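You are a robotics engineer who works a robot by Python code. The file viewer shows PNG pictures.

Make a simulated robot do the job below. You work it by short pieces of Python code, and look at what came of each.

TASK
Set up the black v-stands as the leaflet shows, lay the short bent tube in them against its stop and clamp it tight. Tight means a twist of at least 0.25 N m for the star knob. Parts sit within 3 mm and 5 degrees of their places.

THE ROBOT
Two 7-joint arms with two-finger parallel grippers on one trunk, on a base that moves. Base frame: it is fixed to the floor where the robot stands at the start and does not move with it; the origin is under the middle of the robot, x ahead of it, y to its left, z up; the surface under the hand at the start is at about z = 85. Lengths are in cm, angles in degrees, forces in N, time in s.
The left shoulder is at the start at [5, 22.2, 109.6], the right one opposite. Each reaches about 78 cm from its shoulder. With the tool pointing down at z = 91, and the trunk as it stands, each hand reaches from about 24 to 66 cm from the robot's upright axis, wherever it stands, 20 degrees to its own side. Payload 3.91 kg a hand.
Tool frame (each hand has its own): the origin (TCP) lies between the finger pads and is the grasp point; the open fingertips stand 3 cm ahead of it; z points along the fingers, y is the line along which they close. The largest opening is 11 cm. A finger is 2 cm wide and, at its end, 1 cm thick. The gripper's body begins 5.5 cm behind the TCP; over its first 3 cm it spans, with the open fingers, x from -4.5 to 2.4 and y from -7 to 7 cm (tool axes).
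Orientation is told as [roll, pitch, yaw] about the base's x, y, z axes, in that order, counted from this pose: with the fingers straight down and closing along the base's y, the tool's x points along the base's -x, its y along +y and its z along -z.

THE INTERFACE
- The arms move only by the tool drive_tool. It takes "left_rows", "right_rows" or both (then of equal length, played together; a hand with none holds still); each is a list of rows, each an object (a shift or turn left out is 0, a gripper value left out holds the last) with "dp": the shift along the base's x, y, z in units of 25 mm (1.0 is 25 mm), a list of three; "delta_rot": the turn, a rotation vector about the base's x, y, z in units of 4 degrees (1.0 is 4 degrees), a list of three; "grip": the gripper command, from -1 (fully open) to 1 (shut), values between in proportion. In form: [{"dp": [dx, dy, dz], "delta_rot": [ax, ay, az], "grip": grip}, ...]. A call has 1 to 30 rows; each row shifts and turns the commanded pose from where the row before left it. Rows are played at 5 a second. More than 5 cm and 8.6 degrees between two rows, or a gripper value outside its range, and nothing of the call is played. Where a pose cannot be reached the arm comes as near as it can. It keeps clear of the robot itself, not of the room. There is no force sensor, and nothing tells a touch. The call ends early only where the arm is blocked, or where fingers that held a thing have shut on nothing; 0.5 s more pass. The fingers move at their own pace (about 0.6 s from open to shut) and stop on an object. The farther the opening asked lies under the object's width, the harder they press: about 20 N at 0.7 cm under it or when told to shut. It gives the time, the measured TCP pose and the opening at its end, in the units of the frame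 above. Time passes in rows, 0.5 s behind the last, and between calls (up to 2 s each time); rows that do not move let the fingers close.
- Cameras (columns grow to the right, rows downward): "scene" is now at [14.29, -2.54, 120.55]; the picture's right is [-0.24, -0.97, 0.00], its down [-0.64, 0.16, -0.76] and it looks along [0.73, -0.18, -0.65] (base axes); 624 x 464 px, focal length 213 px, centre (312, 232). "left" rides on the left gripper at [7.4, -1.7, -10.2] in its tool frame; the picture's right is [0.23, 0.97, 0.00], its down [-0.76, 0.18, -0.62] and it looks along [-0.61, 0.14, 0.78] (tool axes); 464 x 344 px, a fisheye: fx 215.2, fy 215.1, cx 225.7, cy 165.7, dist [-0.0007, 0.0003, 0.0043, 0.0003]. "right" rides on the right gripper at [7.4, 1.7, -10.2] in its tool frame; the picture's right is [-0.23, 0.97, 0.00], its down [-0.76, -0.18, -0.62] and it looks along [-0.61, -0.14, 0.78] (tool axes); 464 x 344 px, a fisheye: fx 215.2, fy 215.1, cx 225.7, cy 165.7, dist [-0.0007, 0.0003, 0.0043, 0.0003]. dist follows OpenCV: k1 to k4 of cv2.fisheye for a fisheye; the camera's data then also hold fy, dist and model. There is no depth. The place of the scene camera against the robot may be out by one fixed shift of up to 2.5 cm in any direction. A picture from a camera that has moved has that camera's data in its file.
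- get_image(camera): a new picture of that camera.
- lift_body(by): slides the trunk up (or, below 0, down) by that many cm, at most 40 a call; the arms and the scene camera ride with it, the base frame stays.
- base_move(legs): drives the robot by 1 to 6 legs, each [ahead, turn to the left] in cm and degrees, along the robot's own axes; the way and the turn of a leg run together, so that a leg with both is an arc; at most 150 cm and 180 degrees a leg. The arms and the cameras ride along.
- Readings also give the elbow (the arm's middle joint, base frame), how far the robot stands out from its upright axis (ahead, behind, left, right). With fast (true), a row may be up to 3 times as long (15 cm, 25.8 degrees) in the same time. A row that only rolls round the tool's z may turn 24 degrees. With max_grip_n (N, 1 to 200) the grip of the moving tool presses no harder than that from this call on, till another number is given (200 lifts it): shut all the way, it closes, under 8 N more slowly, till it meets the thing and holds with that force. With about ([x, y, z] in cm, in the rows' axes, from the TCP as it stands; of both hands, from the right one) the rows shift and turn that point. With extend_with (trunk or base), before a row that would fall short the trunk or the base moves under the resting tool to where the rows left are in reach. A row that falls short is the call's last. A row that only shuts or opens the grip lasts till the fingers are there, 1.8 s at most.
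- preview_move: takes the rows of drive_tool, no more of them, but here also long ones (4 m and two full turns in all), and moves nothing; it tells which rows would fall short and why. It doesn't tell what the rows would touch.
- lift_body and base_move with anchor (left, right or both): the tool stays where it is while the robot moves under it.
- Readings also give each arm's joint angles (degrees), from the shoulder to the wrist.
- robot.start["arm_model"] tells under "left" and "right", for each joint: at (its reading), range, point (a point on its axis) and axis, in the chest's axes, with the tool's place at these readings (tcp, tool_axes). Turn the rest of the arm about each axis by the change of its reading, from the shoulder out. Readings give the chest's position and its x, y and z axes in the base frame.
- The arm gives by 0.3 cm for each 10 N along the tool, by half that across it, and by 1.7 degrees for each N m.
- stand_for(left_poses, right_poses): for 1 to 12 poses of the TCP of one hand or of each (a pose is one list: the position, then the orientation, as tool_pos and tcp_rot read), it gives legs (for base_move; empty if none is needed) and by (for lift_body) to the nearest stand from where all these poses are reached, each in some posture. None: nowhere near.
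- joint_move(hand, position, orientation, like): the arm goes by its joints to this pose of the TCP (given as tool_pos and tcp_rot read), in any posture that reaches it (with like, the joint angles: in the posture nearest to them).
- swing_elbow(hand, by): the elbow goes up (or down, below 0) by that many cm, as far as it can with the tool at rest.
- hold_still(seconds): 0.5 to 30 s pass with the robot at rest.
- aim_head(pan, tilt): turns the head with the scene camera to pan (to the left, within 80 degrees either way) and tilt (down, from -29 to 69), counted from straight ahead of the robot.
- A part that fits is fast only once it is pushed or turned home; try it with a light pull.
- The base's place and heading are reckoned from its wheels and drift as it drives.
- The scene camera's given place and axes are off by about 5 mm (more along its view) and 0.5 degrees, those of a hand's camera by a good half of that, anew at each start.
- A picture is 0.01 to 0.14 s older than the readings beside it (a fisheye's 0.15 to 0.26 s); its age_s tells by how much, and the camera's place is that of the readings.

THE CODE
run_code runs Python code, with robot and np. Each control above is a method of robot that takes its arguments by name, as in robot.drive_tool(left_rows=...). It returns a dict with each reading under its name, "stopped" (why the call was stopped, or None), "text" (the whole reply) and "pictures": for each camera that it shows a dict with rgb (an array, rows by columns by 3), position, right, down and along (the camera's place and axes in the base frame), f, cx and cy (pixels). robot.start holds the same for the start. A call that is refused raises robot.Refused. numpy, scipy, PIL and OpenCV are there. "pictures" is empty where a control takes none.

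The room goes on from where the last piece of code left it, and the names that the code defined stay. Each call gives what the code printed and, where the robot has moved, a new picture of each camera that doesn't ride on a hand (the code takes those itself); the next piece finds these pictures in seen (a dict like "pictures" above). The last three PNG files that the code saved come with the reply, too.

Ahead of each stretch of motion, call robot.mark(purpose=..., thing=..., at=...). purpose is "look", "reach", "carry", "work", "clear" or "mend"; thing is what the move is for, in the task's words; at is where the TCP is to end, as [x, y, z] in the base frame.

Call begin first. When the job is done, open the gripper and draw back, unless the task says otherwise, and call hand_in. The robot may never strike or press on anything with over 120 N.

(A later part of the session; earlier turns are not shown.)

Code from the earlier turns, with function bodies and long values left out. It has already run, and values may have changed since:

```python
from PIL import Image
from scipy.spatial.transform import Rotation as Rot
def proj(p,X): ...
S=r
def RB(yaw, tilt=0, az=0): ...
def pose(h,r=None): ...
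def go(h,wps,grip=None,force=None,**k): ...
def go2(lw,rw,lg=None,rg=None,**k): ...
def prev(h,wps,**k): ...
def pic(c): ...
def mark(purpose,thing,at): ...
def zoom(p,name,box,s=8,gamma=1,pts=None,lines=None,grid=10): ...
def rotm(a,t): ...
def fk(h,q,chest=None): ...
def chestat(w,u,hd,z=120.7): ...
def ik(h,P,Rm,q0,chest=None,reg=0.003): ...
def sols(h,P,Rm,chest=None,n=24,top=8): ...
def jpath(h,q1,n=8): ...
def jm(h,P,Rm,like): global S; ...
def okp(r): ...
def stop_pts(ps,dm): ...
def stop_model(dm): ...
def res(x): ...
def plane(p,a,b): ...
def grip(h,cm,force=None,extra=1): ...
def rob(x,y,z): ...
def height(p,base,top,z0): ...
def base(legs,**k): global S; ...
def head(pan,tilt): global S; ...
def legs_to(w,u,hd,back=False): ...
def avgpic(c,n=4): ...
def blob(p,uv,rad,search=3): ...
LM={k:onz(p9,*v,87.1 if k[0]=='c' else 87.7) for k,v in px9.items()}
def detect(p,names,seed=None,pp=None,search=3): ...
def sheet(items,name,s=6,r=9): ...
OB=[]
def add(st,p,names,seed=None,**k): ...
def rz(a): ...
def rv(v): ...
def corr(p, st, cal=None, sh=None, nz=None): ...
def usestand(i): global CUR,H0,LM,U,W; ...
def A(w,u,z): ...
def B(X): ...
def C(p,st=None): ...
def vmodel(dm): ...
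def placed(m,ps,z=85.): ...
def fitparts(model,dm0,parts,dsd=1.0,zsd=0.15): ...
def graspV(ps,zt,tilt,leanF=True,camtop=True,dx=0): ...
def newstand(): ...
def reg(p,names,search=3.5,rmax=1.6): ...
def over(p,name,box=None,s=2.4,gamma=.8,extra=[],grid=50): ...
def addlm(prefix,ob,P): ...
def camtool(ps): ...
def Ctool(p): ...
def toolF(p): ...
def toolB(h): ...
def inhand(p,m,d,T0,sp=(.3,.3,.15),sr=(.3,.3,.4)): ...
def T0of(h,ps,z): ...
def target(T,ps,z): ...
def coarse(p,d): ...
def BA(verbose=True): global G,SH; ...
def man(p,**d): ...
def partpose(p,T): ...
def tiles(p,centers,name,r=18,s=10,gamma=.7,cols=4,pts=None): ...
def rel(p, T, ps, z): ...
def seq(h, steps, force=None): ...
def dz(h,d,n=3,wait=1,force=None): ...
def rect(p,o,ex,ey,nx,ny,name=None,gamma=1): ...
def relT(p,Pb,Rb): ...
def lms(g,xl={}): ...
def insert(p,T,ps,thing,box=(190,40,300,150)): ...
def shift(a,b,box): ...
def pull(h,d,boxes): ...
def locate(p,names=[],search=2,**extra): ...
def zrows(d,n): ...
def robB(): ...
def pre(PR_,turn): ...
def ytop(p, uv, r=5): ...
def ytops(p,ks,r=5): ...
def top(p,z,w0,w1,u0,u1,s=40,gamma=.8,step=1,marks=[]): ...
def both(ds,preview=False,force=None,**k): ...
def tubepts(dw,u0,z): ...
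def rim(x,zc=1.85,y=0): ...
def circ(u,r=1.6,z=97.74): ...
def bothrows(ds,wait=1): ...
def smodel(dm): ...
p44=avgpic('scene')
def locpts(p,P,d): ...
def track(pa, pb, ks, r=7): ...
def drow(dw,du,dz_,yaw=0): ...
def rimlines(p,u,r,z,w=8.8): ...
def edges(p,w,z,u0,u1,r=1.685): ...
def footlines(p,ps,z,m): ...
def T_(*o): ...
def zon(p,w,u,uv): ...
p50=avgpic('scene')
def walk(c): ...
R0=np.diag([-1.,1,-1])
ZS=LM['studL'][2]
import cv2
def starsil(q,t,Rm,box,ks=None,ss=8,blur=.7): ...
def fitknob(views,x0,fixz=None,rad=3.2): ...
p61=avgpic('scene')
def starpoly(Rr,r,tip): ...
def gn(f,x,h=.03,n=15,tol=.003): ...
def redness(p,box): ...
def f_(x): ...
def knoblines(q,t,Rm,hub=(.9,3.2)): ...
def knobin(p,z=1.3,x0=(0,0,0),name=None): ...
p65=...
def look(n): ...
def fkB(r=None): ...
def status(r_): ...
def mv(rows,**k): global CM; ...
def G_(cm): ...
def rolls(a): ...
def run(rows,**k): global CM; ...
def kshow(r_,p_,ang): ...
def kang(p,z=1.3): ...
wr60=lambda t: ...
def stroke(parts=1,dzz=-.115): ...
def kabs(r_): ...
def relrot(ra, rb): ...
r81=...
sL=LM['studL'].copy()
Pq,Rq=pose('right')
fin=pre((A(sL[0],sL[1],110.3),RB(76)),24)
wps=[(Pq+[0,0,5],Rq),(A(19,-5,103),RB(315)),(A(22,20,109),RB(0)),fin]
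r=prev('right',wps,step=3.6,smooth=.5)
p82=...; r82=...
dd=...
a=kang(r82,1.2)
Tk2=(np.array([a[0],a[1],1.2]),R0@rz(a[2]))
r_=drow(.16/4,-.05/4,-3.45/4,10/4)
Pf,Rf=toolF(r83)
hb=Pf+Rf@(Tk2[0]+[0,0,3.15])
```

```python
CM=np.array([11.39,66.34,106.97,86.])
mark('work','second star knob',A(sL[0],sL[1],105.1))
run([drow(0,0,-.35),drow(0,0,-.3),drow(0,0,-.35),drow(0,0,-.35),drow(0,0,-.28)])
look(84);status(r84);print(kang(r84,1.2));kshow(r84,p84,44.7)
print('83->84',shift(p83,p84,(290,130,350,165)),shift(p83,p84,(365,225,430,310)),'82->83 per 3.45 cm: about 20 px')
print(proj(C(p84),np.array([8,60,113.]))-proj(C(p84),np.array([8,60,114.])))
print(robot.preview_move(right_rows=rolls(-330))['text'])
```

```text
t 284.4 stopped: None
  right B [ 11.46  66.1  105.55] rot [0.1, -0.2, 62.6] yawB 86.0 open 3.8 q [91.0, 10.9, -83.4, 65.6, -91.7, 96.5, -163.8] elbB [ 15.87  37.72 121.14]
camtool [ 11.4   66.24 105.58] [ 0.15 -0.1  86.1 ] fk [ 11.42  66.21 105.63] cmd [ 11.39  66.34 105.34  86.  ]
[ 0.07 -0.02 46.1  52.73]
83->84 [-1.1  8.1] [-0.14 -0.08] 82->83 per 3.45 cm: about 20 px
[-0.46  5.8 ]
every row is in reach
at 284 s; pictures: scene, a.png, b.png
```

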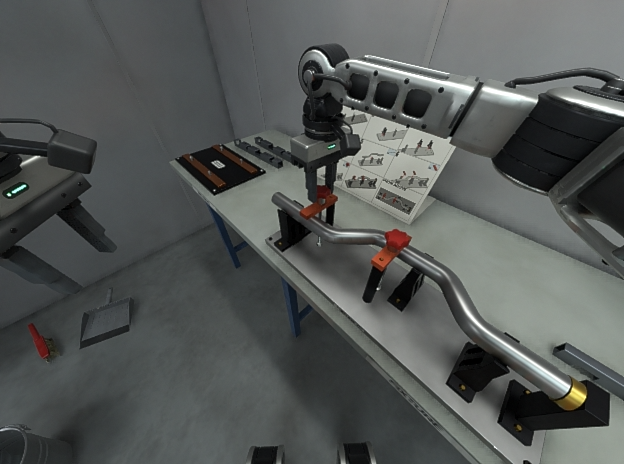

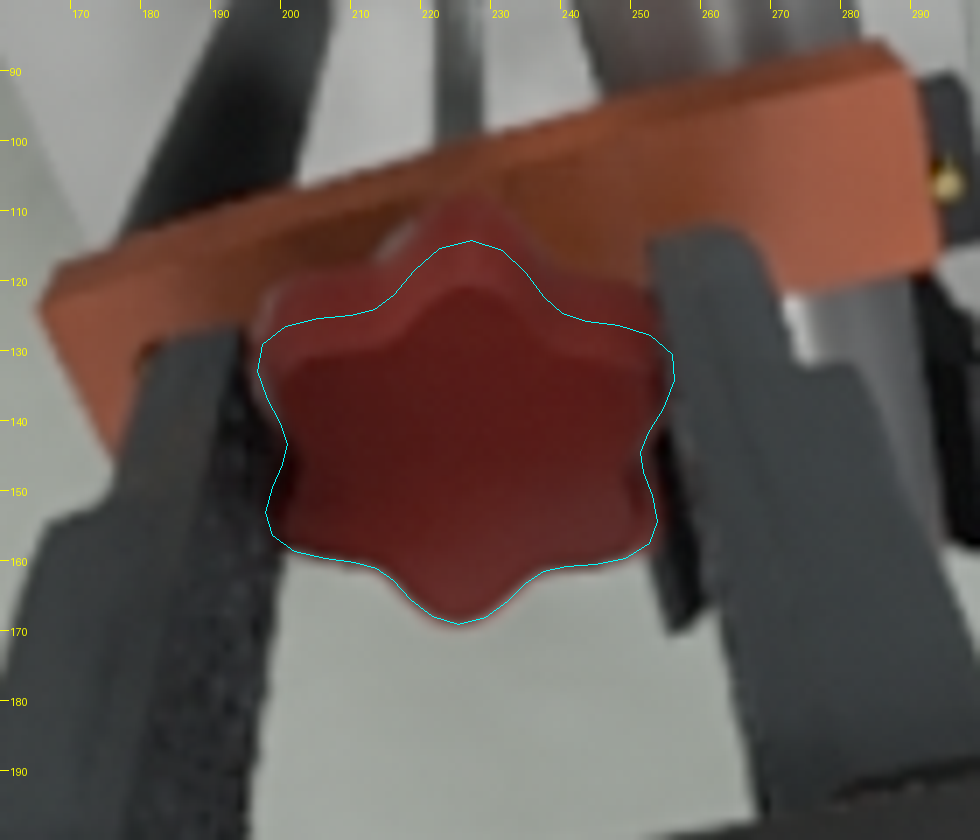

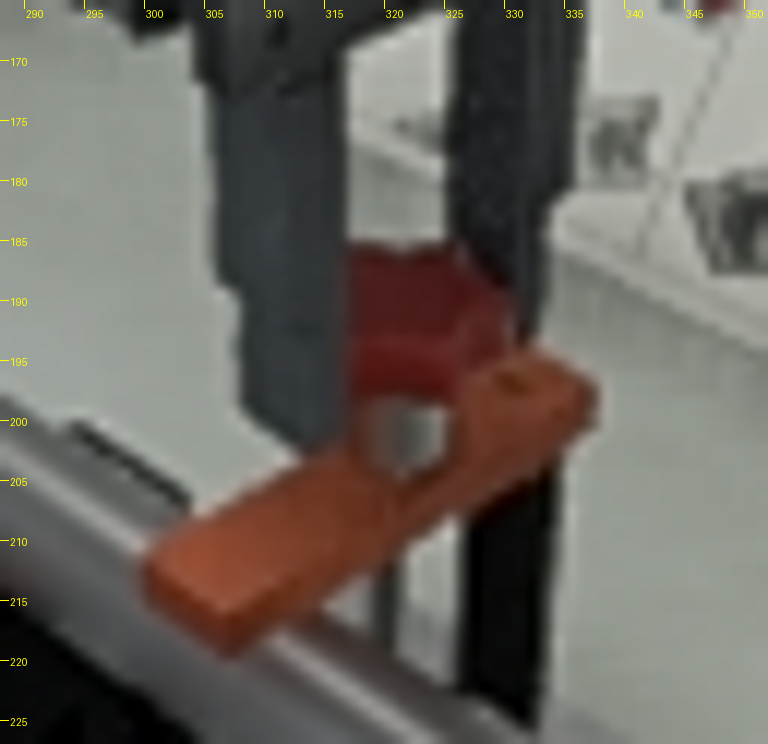

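```python
run(rolls(-330))
look(85);status(r85);print(kang(r85,1.2))
run([drow(0,0,.25),drow(0,0,.25)])
look(86);status(r86);print(kang(r86,1.2));kshow(r86,p86,44.7)
print('85->86',shift(p85,p86,(290,130,350,165)),shift(p85,p86,(365,225,430,310)))
```

```text
t 287.9 stopped: None
  right B [ 11.54  66.33 105.39] rot [0.2, -0.1, 92.4] yawB 115.8 open 3.8 q [88.3, 10.4, -78.7, 65.4, -96.0, 99.3, 166.1] elbB [ 15.46  38.07 119.93]
camtool [ 11.35  66.2  105.42] [  0.25  -0.06 116.08] fk [ 11.48  66.22 105.57] cmd [  11.39   66.34  105.34 -244.  ]
[ 0.06 -0.06 44.99 79.78]
t 288.4 stopped: None
  right B [ 11.54  66.33 105.39] rot [0.2, 0.0, 92.4] yawB 115.8 open 3.8 q [88.3, 10.5, -78.7, 65.6, -95.9, 99.3, 166.2] elbB [ 15.82  38.06 119.66]
camtool [ 11.35  66.21 105.41] [  0.28  -0.04 116.06] fk [ 11.44  66.31 105.54] cmd [  11.39   66.34  105.84 -244.  ]
[ 0.06 -0.06 44.93 79.06]
85->86 [ 0.03 -0.16] [0.12 0.04]
at 288 s; pictures: scene, a.png, b.png
```

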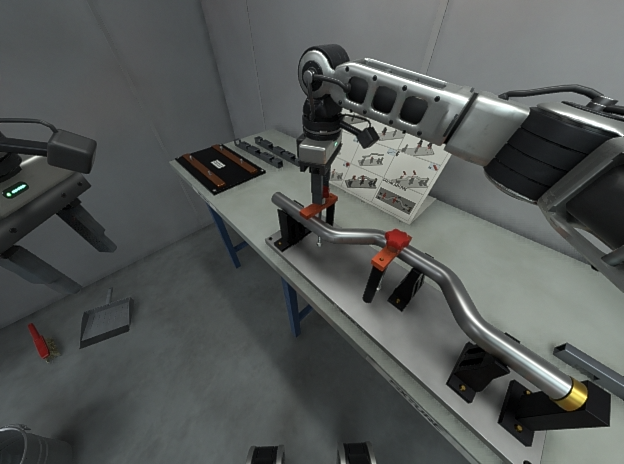

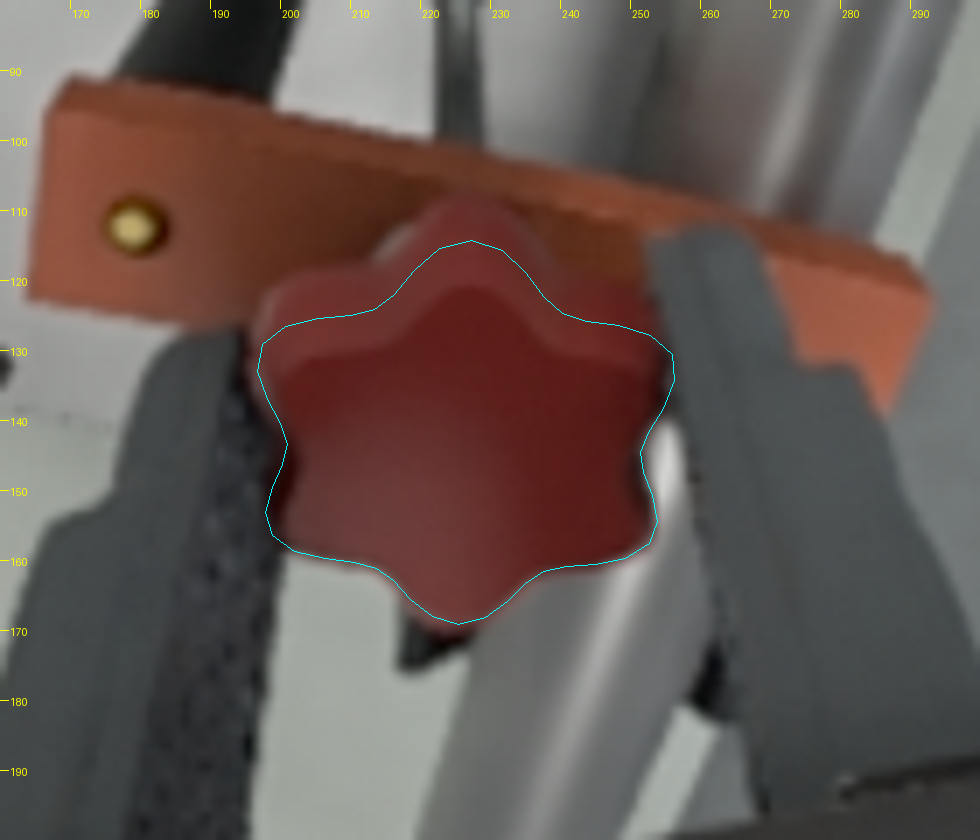

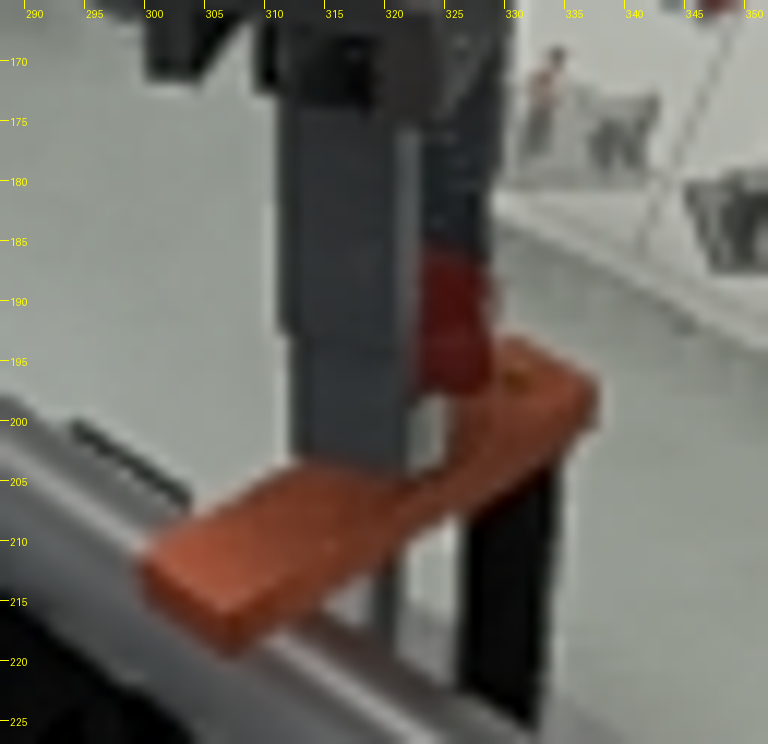

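```python
def stroke(parts,first=[]):
    run(first+[G_(5.2)]+rolls(330)+[G_(0)]);a0=kang(avgpic('right',2),1.2)
    if S['stopped']: return True
    for i,t in enumerate(parts):
        run(([drow(0,0,-.11,-8)]+rolls(-t+8)) if i==0 else rolls(-t))
        a1=kang(avgpic('right',2),1.2);print('  knob in hand',a0,a1,'cmd',CM)
        if S['stopped'] or abs(wr60(a1[2]-a0[2]))>3: return True
    return False
for n_,(pt,fs) in enumerate([([330],[drow(0,0,-.38)]),([330],[]),([330],[]),([165],[])]):
    sl=stroke(pt,fs)
    if sl: break
look(87);status(r87);print(n_,sl,kabs(r87));kshow(r87,p87,kang(r87)[2])
```

```text
t 292.9 stopped: None
  right B [ 11.41  66.43 105.47] rot [0.4, 0.1, 62.7] yawB 86.1 open 3.8 q [91.2, 10.6, -84.1, 64.9, -91.1, 96.1, -164.2] elbB [ 15.45  38.01 121.4 ]
t 296.3 stopped: None
  right B [ 11.46  66.38 105.21] rot [0.5, -0.1, 92.5] yawB 115.9 open 3.8 q [88.5, 10.3, -79.4, 65.1, -95.2, 98.8, 165.9] elbB [ 15.58  38.25 120.01]
  knob in hand [ 0.17 -0.05 14.1  56.86] [ 0.14 -0.06 14.57 90.99] cmd [  11.39   66.34  105.35 -244.  ]
t 300.5 stopped: None
  right B [ 11.61  66.35 105.31] rot [0.1, 0.1, 62.8] yawB 86.2 open 3.8 q [91.4, 10.6, -84.4, 65.0, -91.0, 95.9, -164.0] elbB [ 15.65  38.02 121.4 ]
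t 304.1 stopped: None
  right B [ 11.45  66.29 105.18] rot [0.2, -0.1, 92.5] yawB 115.9 open 3.8 q [87.5, 10.4, -78.2, 65.5, -96.7, 99.1, 166.1] elbB [ 15.55  38.12 119.81]
  knob in hand [ 0.17 -0.04 45.89 42.86] [ 0.16 -0.07 45.13 70.72] cmd [  11.39   66.34  105.24 -244.  ]
t 308.4 stopped: None
  right B [ 11.58  66.36 105.25] rot [0.6, 0.0, 62.5] yawB 85.9 open 3.8 q [90.9, 11.0, -84.1, 65.4, -91.1, 95.7, -164.0] elbB [ 15.87  37.91 121.42]
t 311.9 stopped: None
  right B [ 11.49  66.41 105.06] rot [0.4, -0.1, 92.3] yawB 115.7 open 3.8 q [88.1, 10.3, -79.1, 65.2, -95.8, 98.9, 166.2] elbB [ 15.71  38.01 119.84]
  knob in hand [ 0.15 -0.04 14.2  76.66] [ 0.14 -0.04 14.84 89.83] cmd [  11.39   66.34  105.13 -244.  ]
t 316.4 stopped: None
  right B [ 11.55  66.41 105.06] rot [0.4, -0.2, 62.5] yawB 85.9 open 3.8 q [91.0, 11.0, -84.3, 65.4, -91.1, 95.5, -164.0] elbB [ 15.74  37.82 121.32]
t 318.4 stopped: None
  right B [ 11.39  66.3  105.03] rot [0.1, 0.0, -101.8] yawB -78.4 open 3.87 q [89.5, 10.6, -81.9, 65.5, -93.9, 97.2, 0.8] elbB [ 15.46  38.03 120.77]
  knob in hand [ 0.16 -0.02 45.58 53.76] [  0.04  -0.03  49.96 110.02] cmd [ 11.39  66.34 105.02 -79.  ]
camtool [ 11.45  66.4  105.03] [  0.09  -0.04 -78.45] fk [ 11.54  66.29 105.05] cmd [ 11.39  66.34 105.02 -79.  ]
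3 True (np.float64(31.6), array([ -0.01,  -0.04,  50.09, 108.07]))
at 318 s; pictures: scene, a.png, b.png
```

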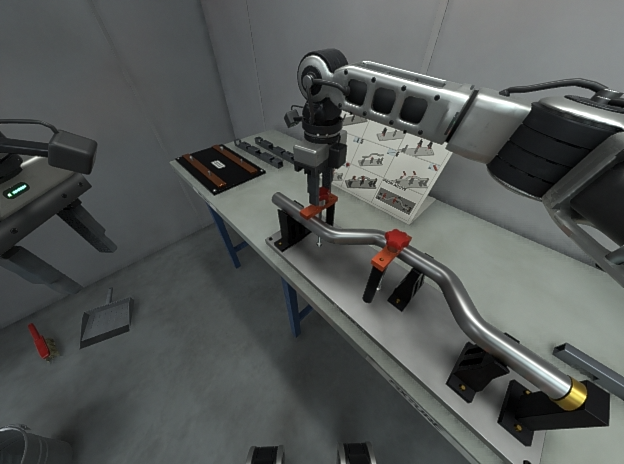

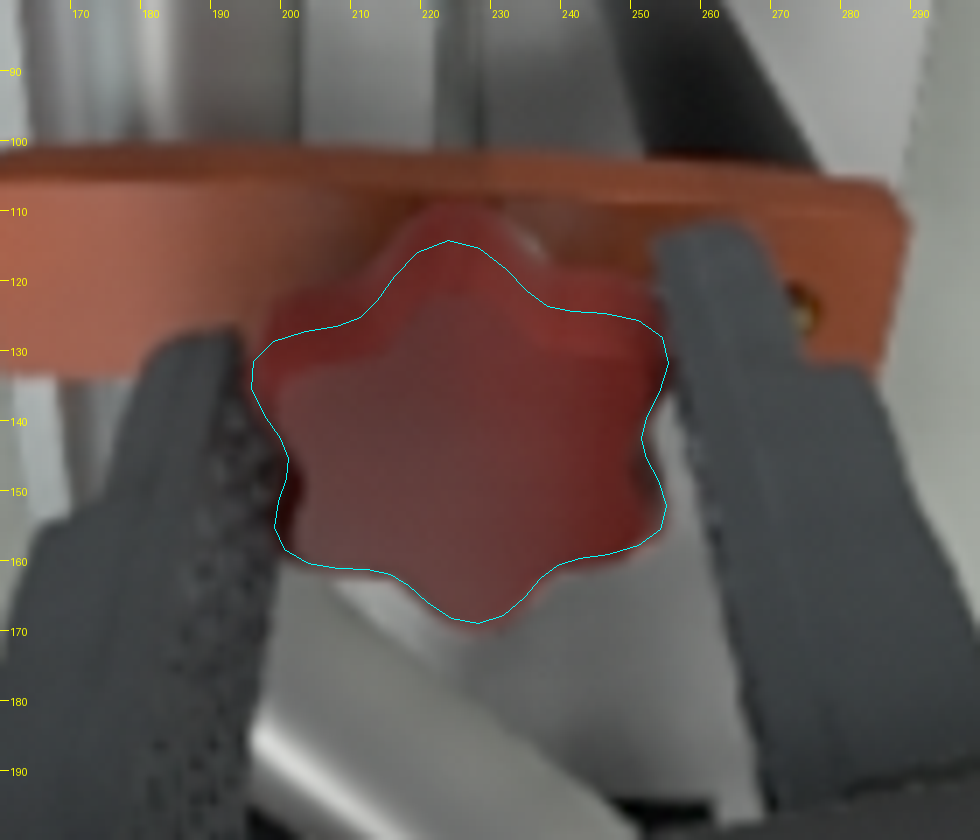

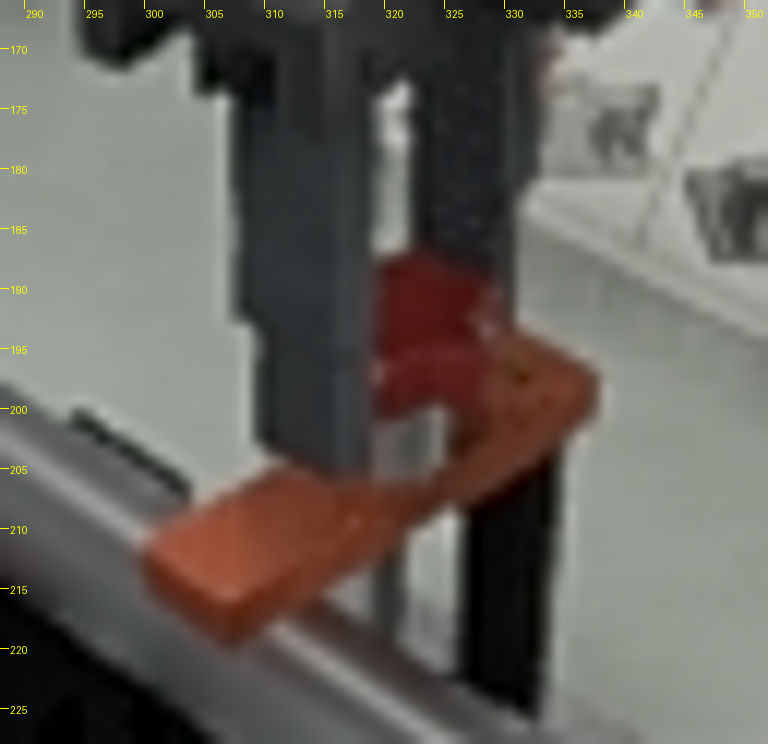

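```python
run([drow(0,0,0,-5)]*6+[drow(0,0,0,0)])
look(88);status(r88);print(kabs(r88));kshow(r88,p88,kang(r88)[2])
```

```text
t 320.0 stopped: None
  right B [ 11.57  66.26 105.03] rot [0.2, -0.4, -131.5] yawB -108.1 open 3.85 q [89.3, 10.3, -81.5, 65.1, -94.2, 97.6, 30.3] elbB [ 15.58  37.86 120.46]
camtool [ 11.54  66.3  105.  ] [   0.27   -0.35 -108.19] fk [ 11.53  66.36 105.03] cmd [  11.39   66.34  105.02 -109.  ]
(np.float64(32.7), array([-0.13, -0.1 , 20.92, 66.82]))
at 320 s; pictures: scene, a.png, b.png
```

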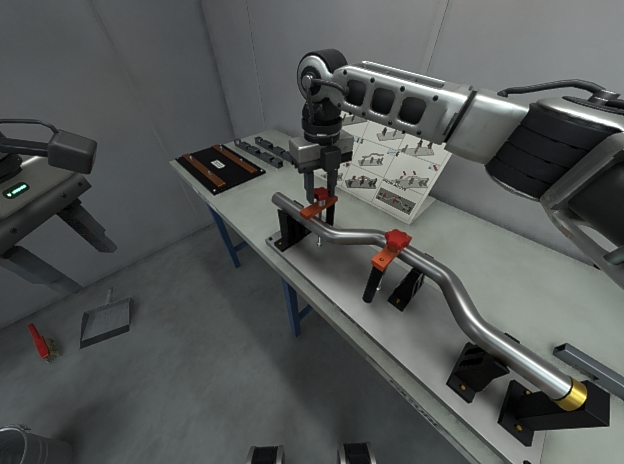

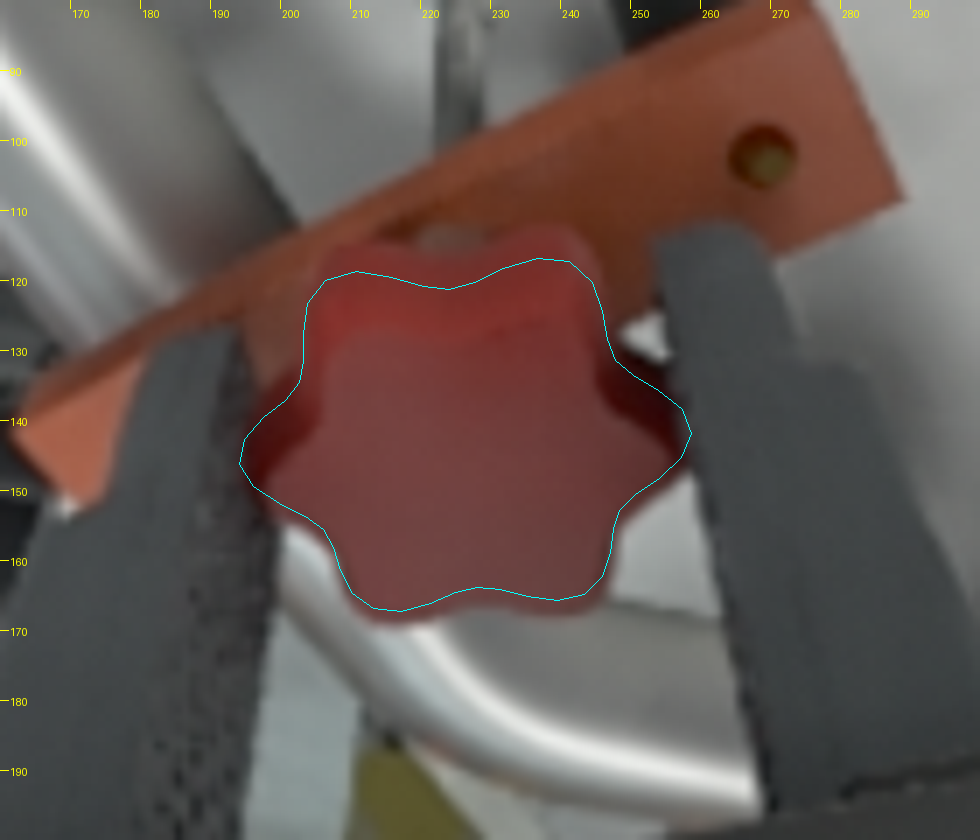

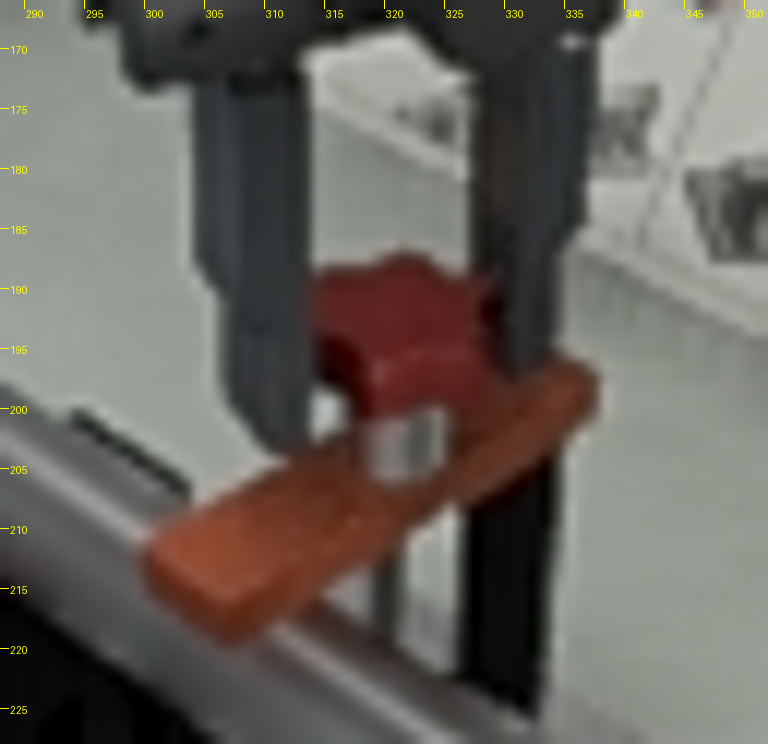

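```python
Pe=A(4,55,118)
mark('clear','second star knob',Pe)
run([G_(6.5)])
look(89);status(r89);print(kabs(r89))
Pq,Rq=pose('right')
wps=[(Pq+[0,0,6],Rq),(Pe,Rq)]
r=prev('right',wps,step=2.5,smooth=.5)
if okp(r): go('right',wps,step=2.5,smooth=.5)
look(90)
zoom(p90,'a.png',(250,160,624,450),3.6,.75,grid=50)
zoom(r90,'b.png',(0,0,464,260),2.8,.8,grid=50)
zoom(p90,'c.png',(530,355,620,435),11,.8,grid=10)
```

```text
t 320.5 stopped: None
  right B [ 11.6   66.23 105.02] rot [0.4, 0.2, -132.6] yawB -109.2 open 6.43 q [89.3, 10.6, -81.6, 65.8, -94.5, 97.3, 31.6] elbB [ 15.42  37.79 120.62]
camtool [ 11.59  66.26 105.01] [   0.43    0.21 -109.17] fk [ 11.56  66.33 105.  ] cmd [  11.39   66.34  105.02 -109.  ]
(np.float64(34.6), array([-0.15, -0.16, 23.73, 51.77]))
11 every row is in reach
t 323.2 stopped: None
  right B [  4.05  54.93 117.88] rot [0.3, 0.0, -132.6] yawB -109.2 open 6.43 q [111.8, 24.2, -85.6, 97.9, -68.4, 100.3, 53.2] elbB [ 18.17  30.48 131.22]
at 323 s; pictures: scene, a.png, b.png, c.png
```

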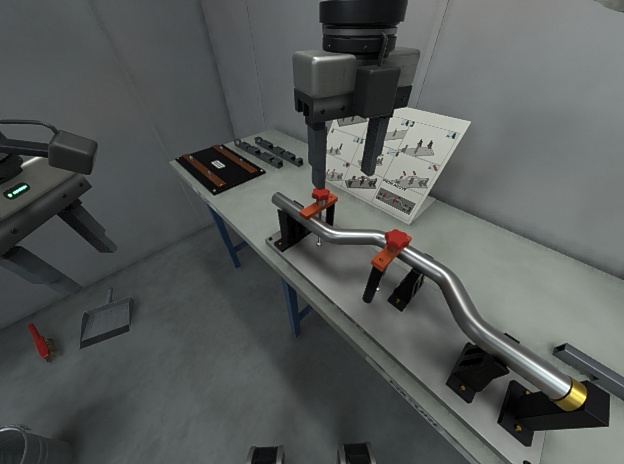

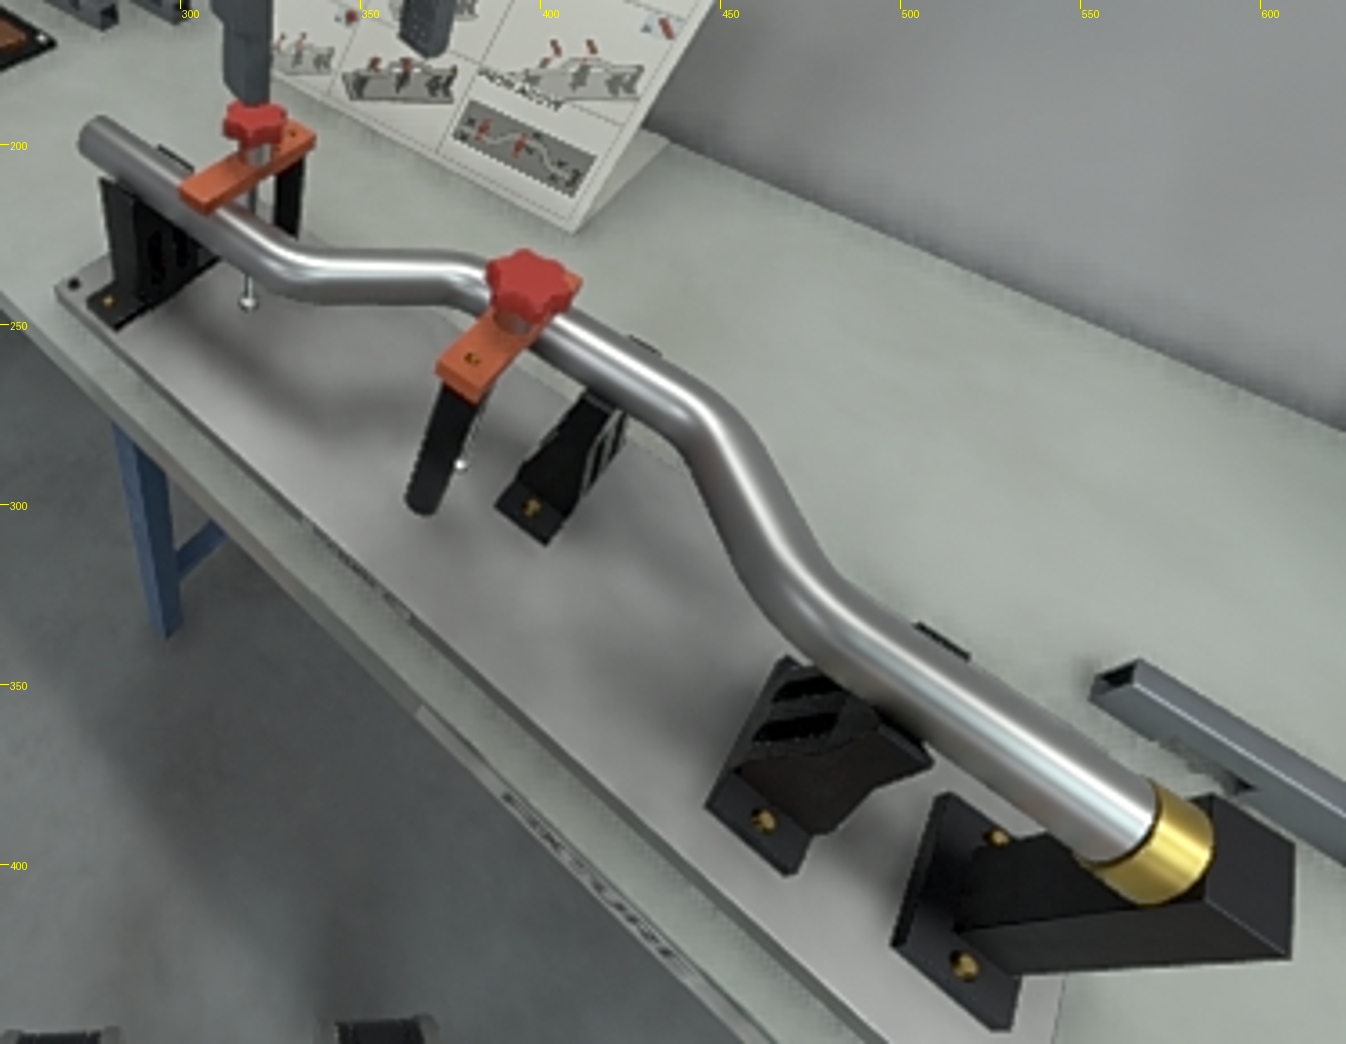

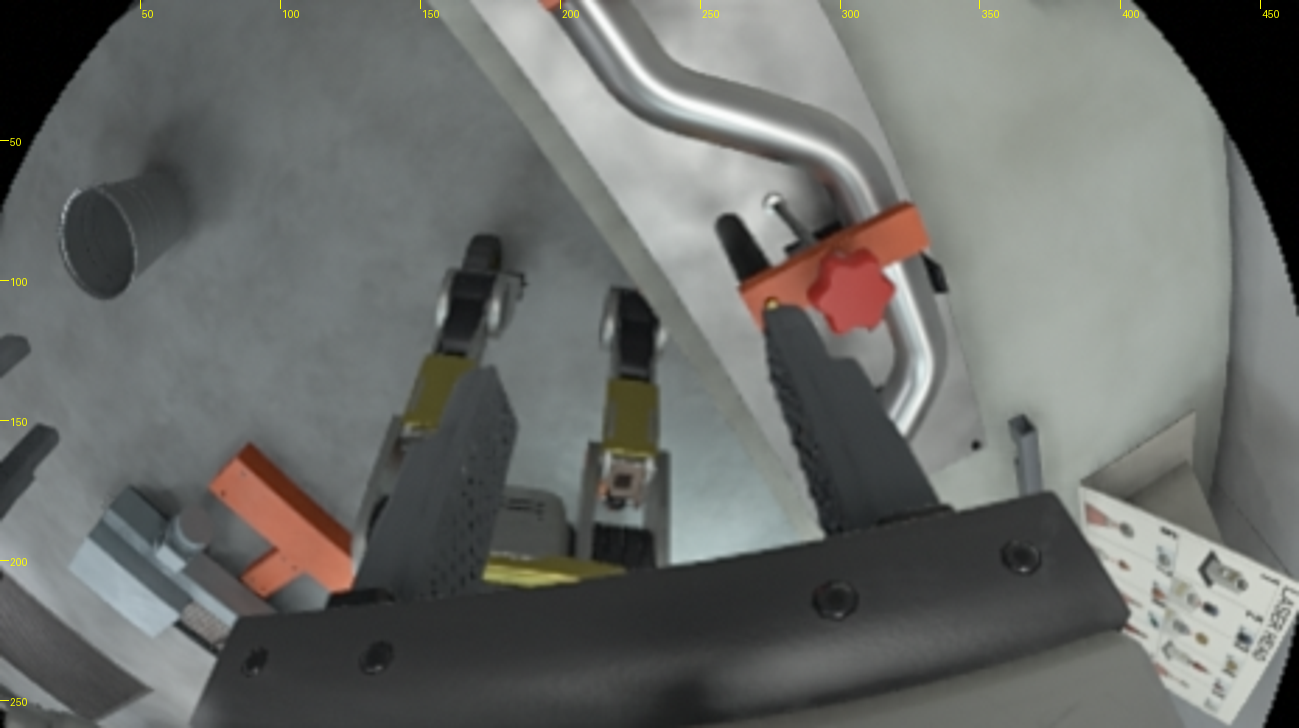

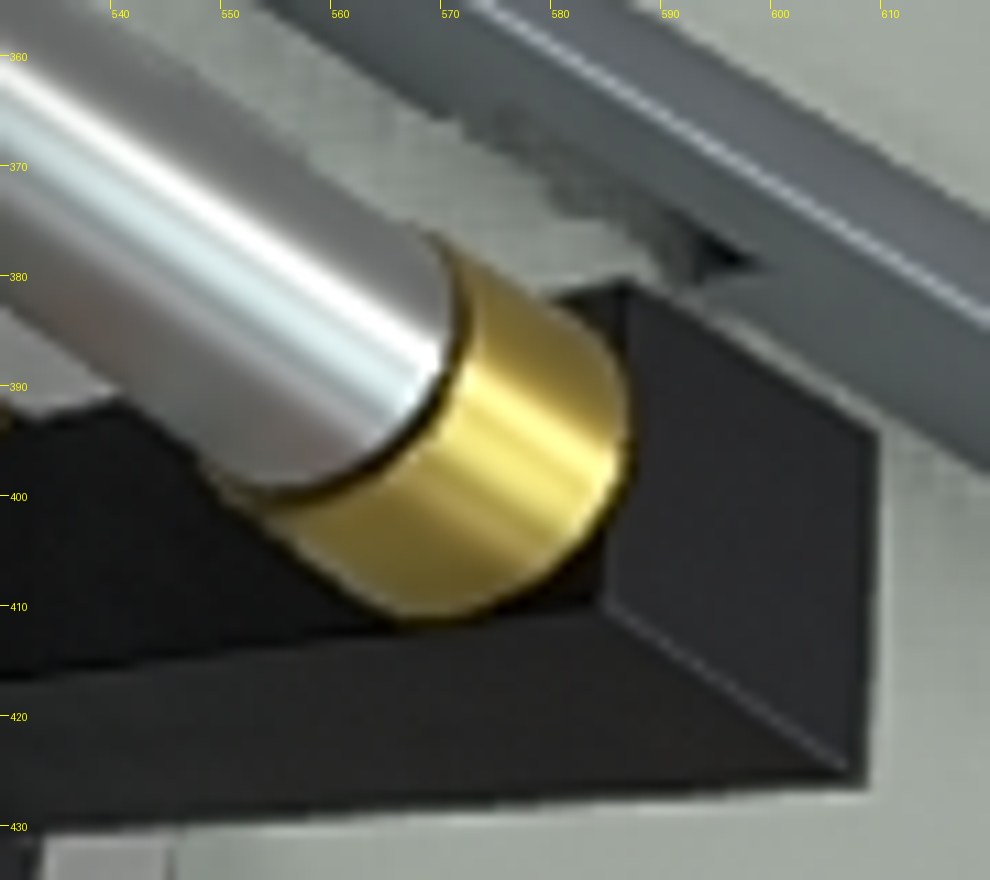

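```python
ims=[]
for v in (p44,p50,p61,p65,p79,p82,p90):
    q_=C(v)
    # top view around the tube end, sampled on the plane through the tube's top
    ww,uu=np.meshgrid(np.linspace(12,4.5,300),np.linspace(26,18.5,300),indexing='ij');X=np.c_[ww.ravel(),uu.ravel(),np.full(ww.size,99.2)]
    uv=proj(q_,X)-.5;ims.append(cv2.remap(v['rgb'].astype(np.float32),uv[:,0].reshape(300,300).astype(np.float32),uv[:,1].reshape(300,300).astype(np.float32),cv2.INTER_CUBIC))
ims.append(ims[0]*0)
Image.fromarray(np.clip(np.vstack([np.hstack(ims[:4]),np.hstack(ims[4:])]),0,255).astype(np.uint8)).save('a.png')
for nm,bx in (('mid knob',(378,224,416,256)),('tube right',(470,310,560,385)),('tube left end',(266,186,296,215)),('stop',(555,370,615,435)),('stand M foot',(384,285,415,315))): print(nm,shift(p82,p90,bx))
zoom(r90,'b.png',(255,60,345,135),10,.8,lines=knoblines(C(r90),np.array([*LM['studM'][:2],103.85]),rz(41.7))[:1])
```

```text
mid knob [0.04 0.1 ]
tube right [-0.39  0.4 ]
tube left end [0.02 0.2 ]
stop [-0.48  0.24]
stand M foot [0.03 0.2 ]
at 323 s; pictures: a.png, b.png
```

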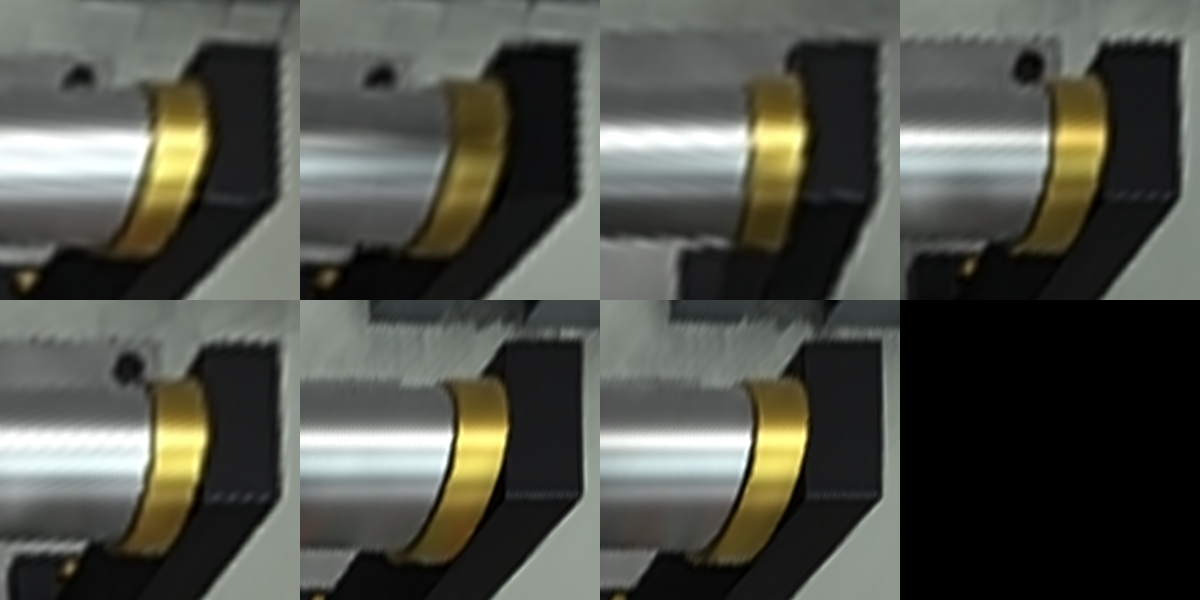

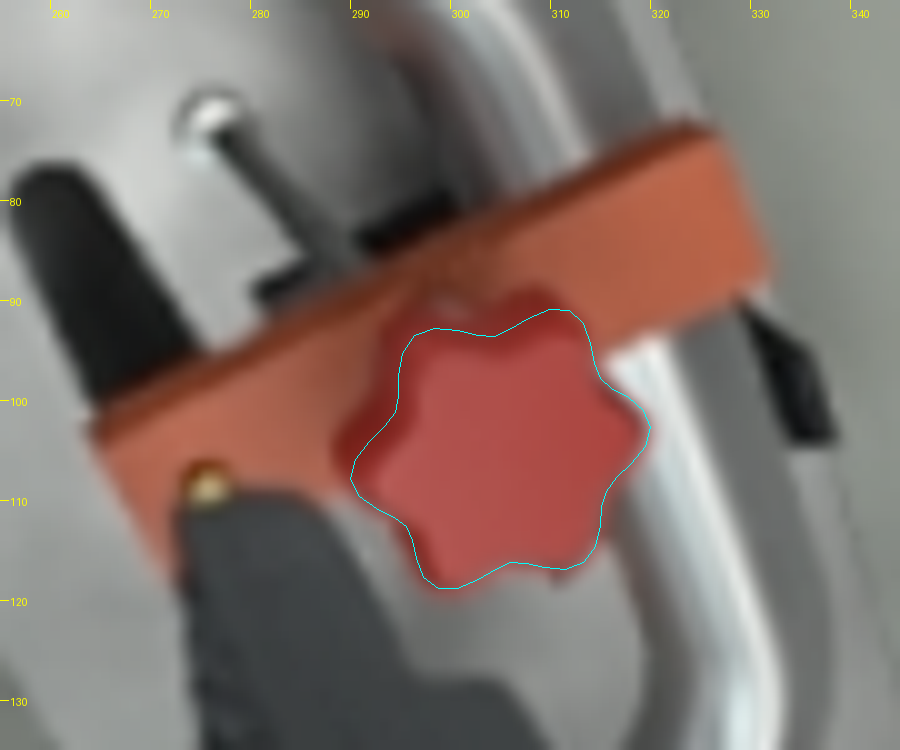

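Request:
hand_in()

```text
Handed in.
```

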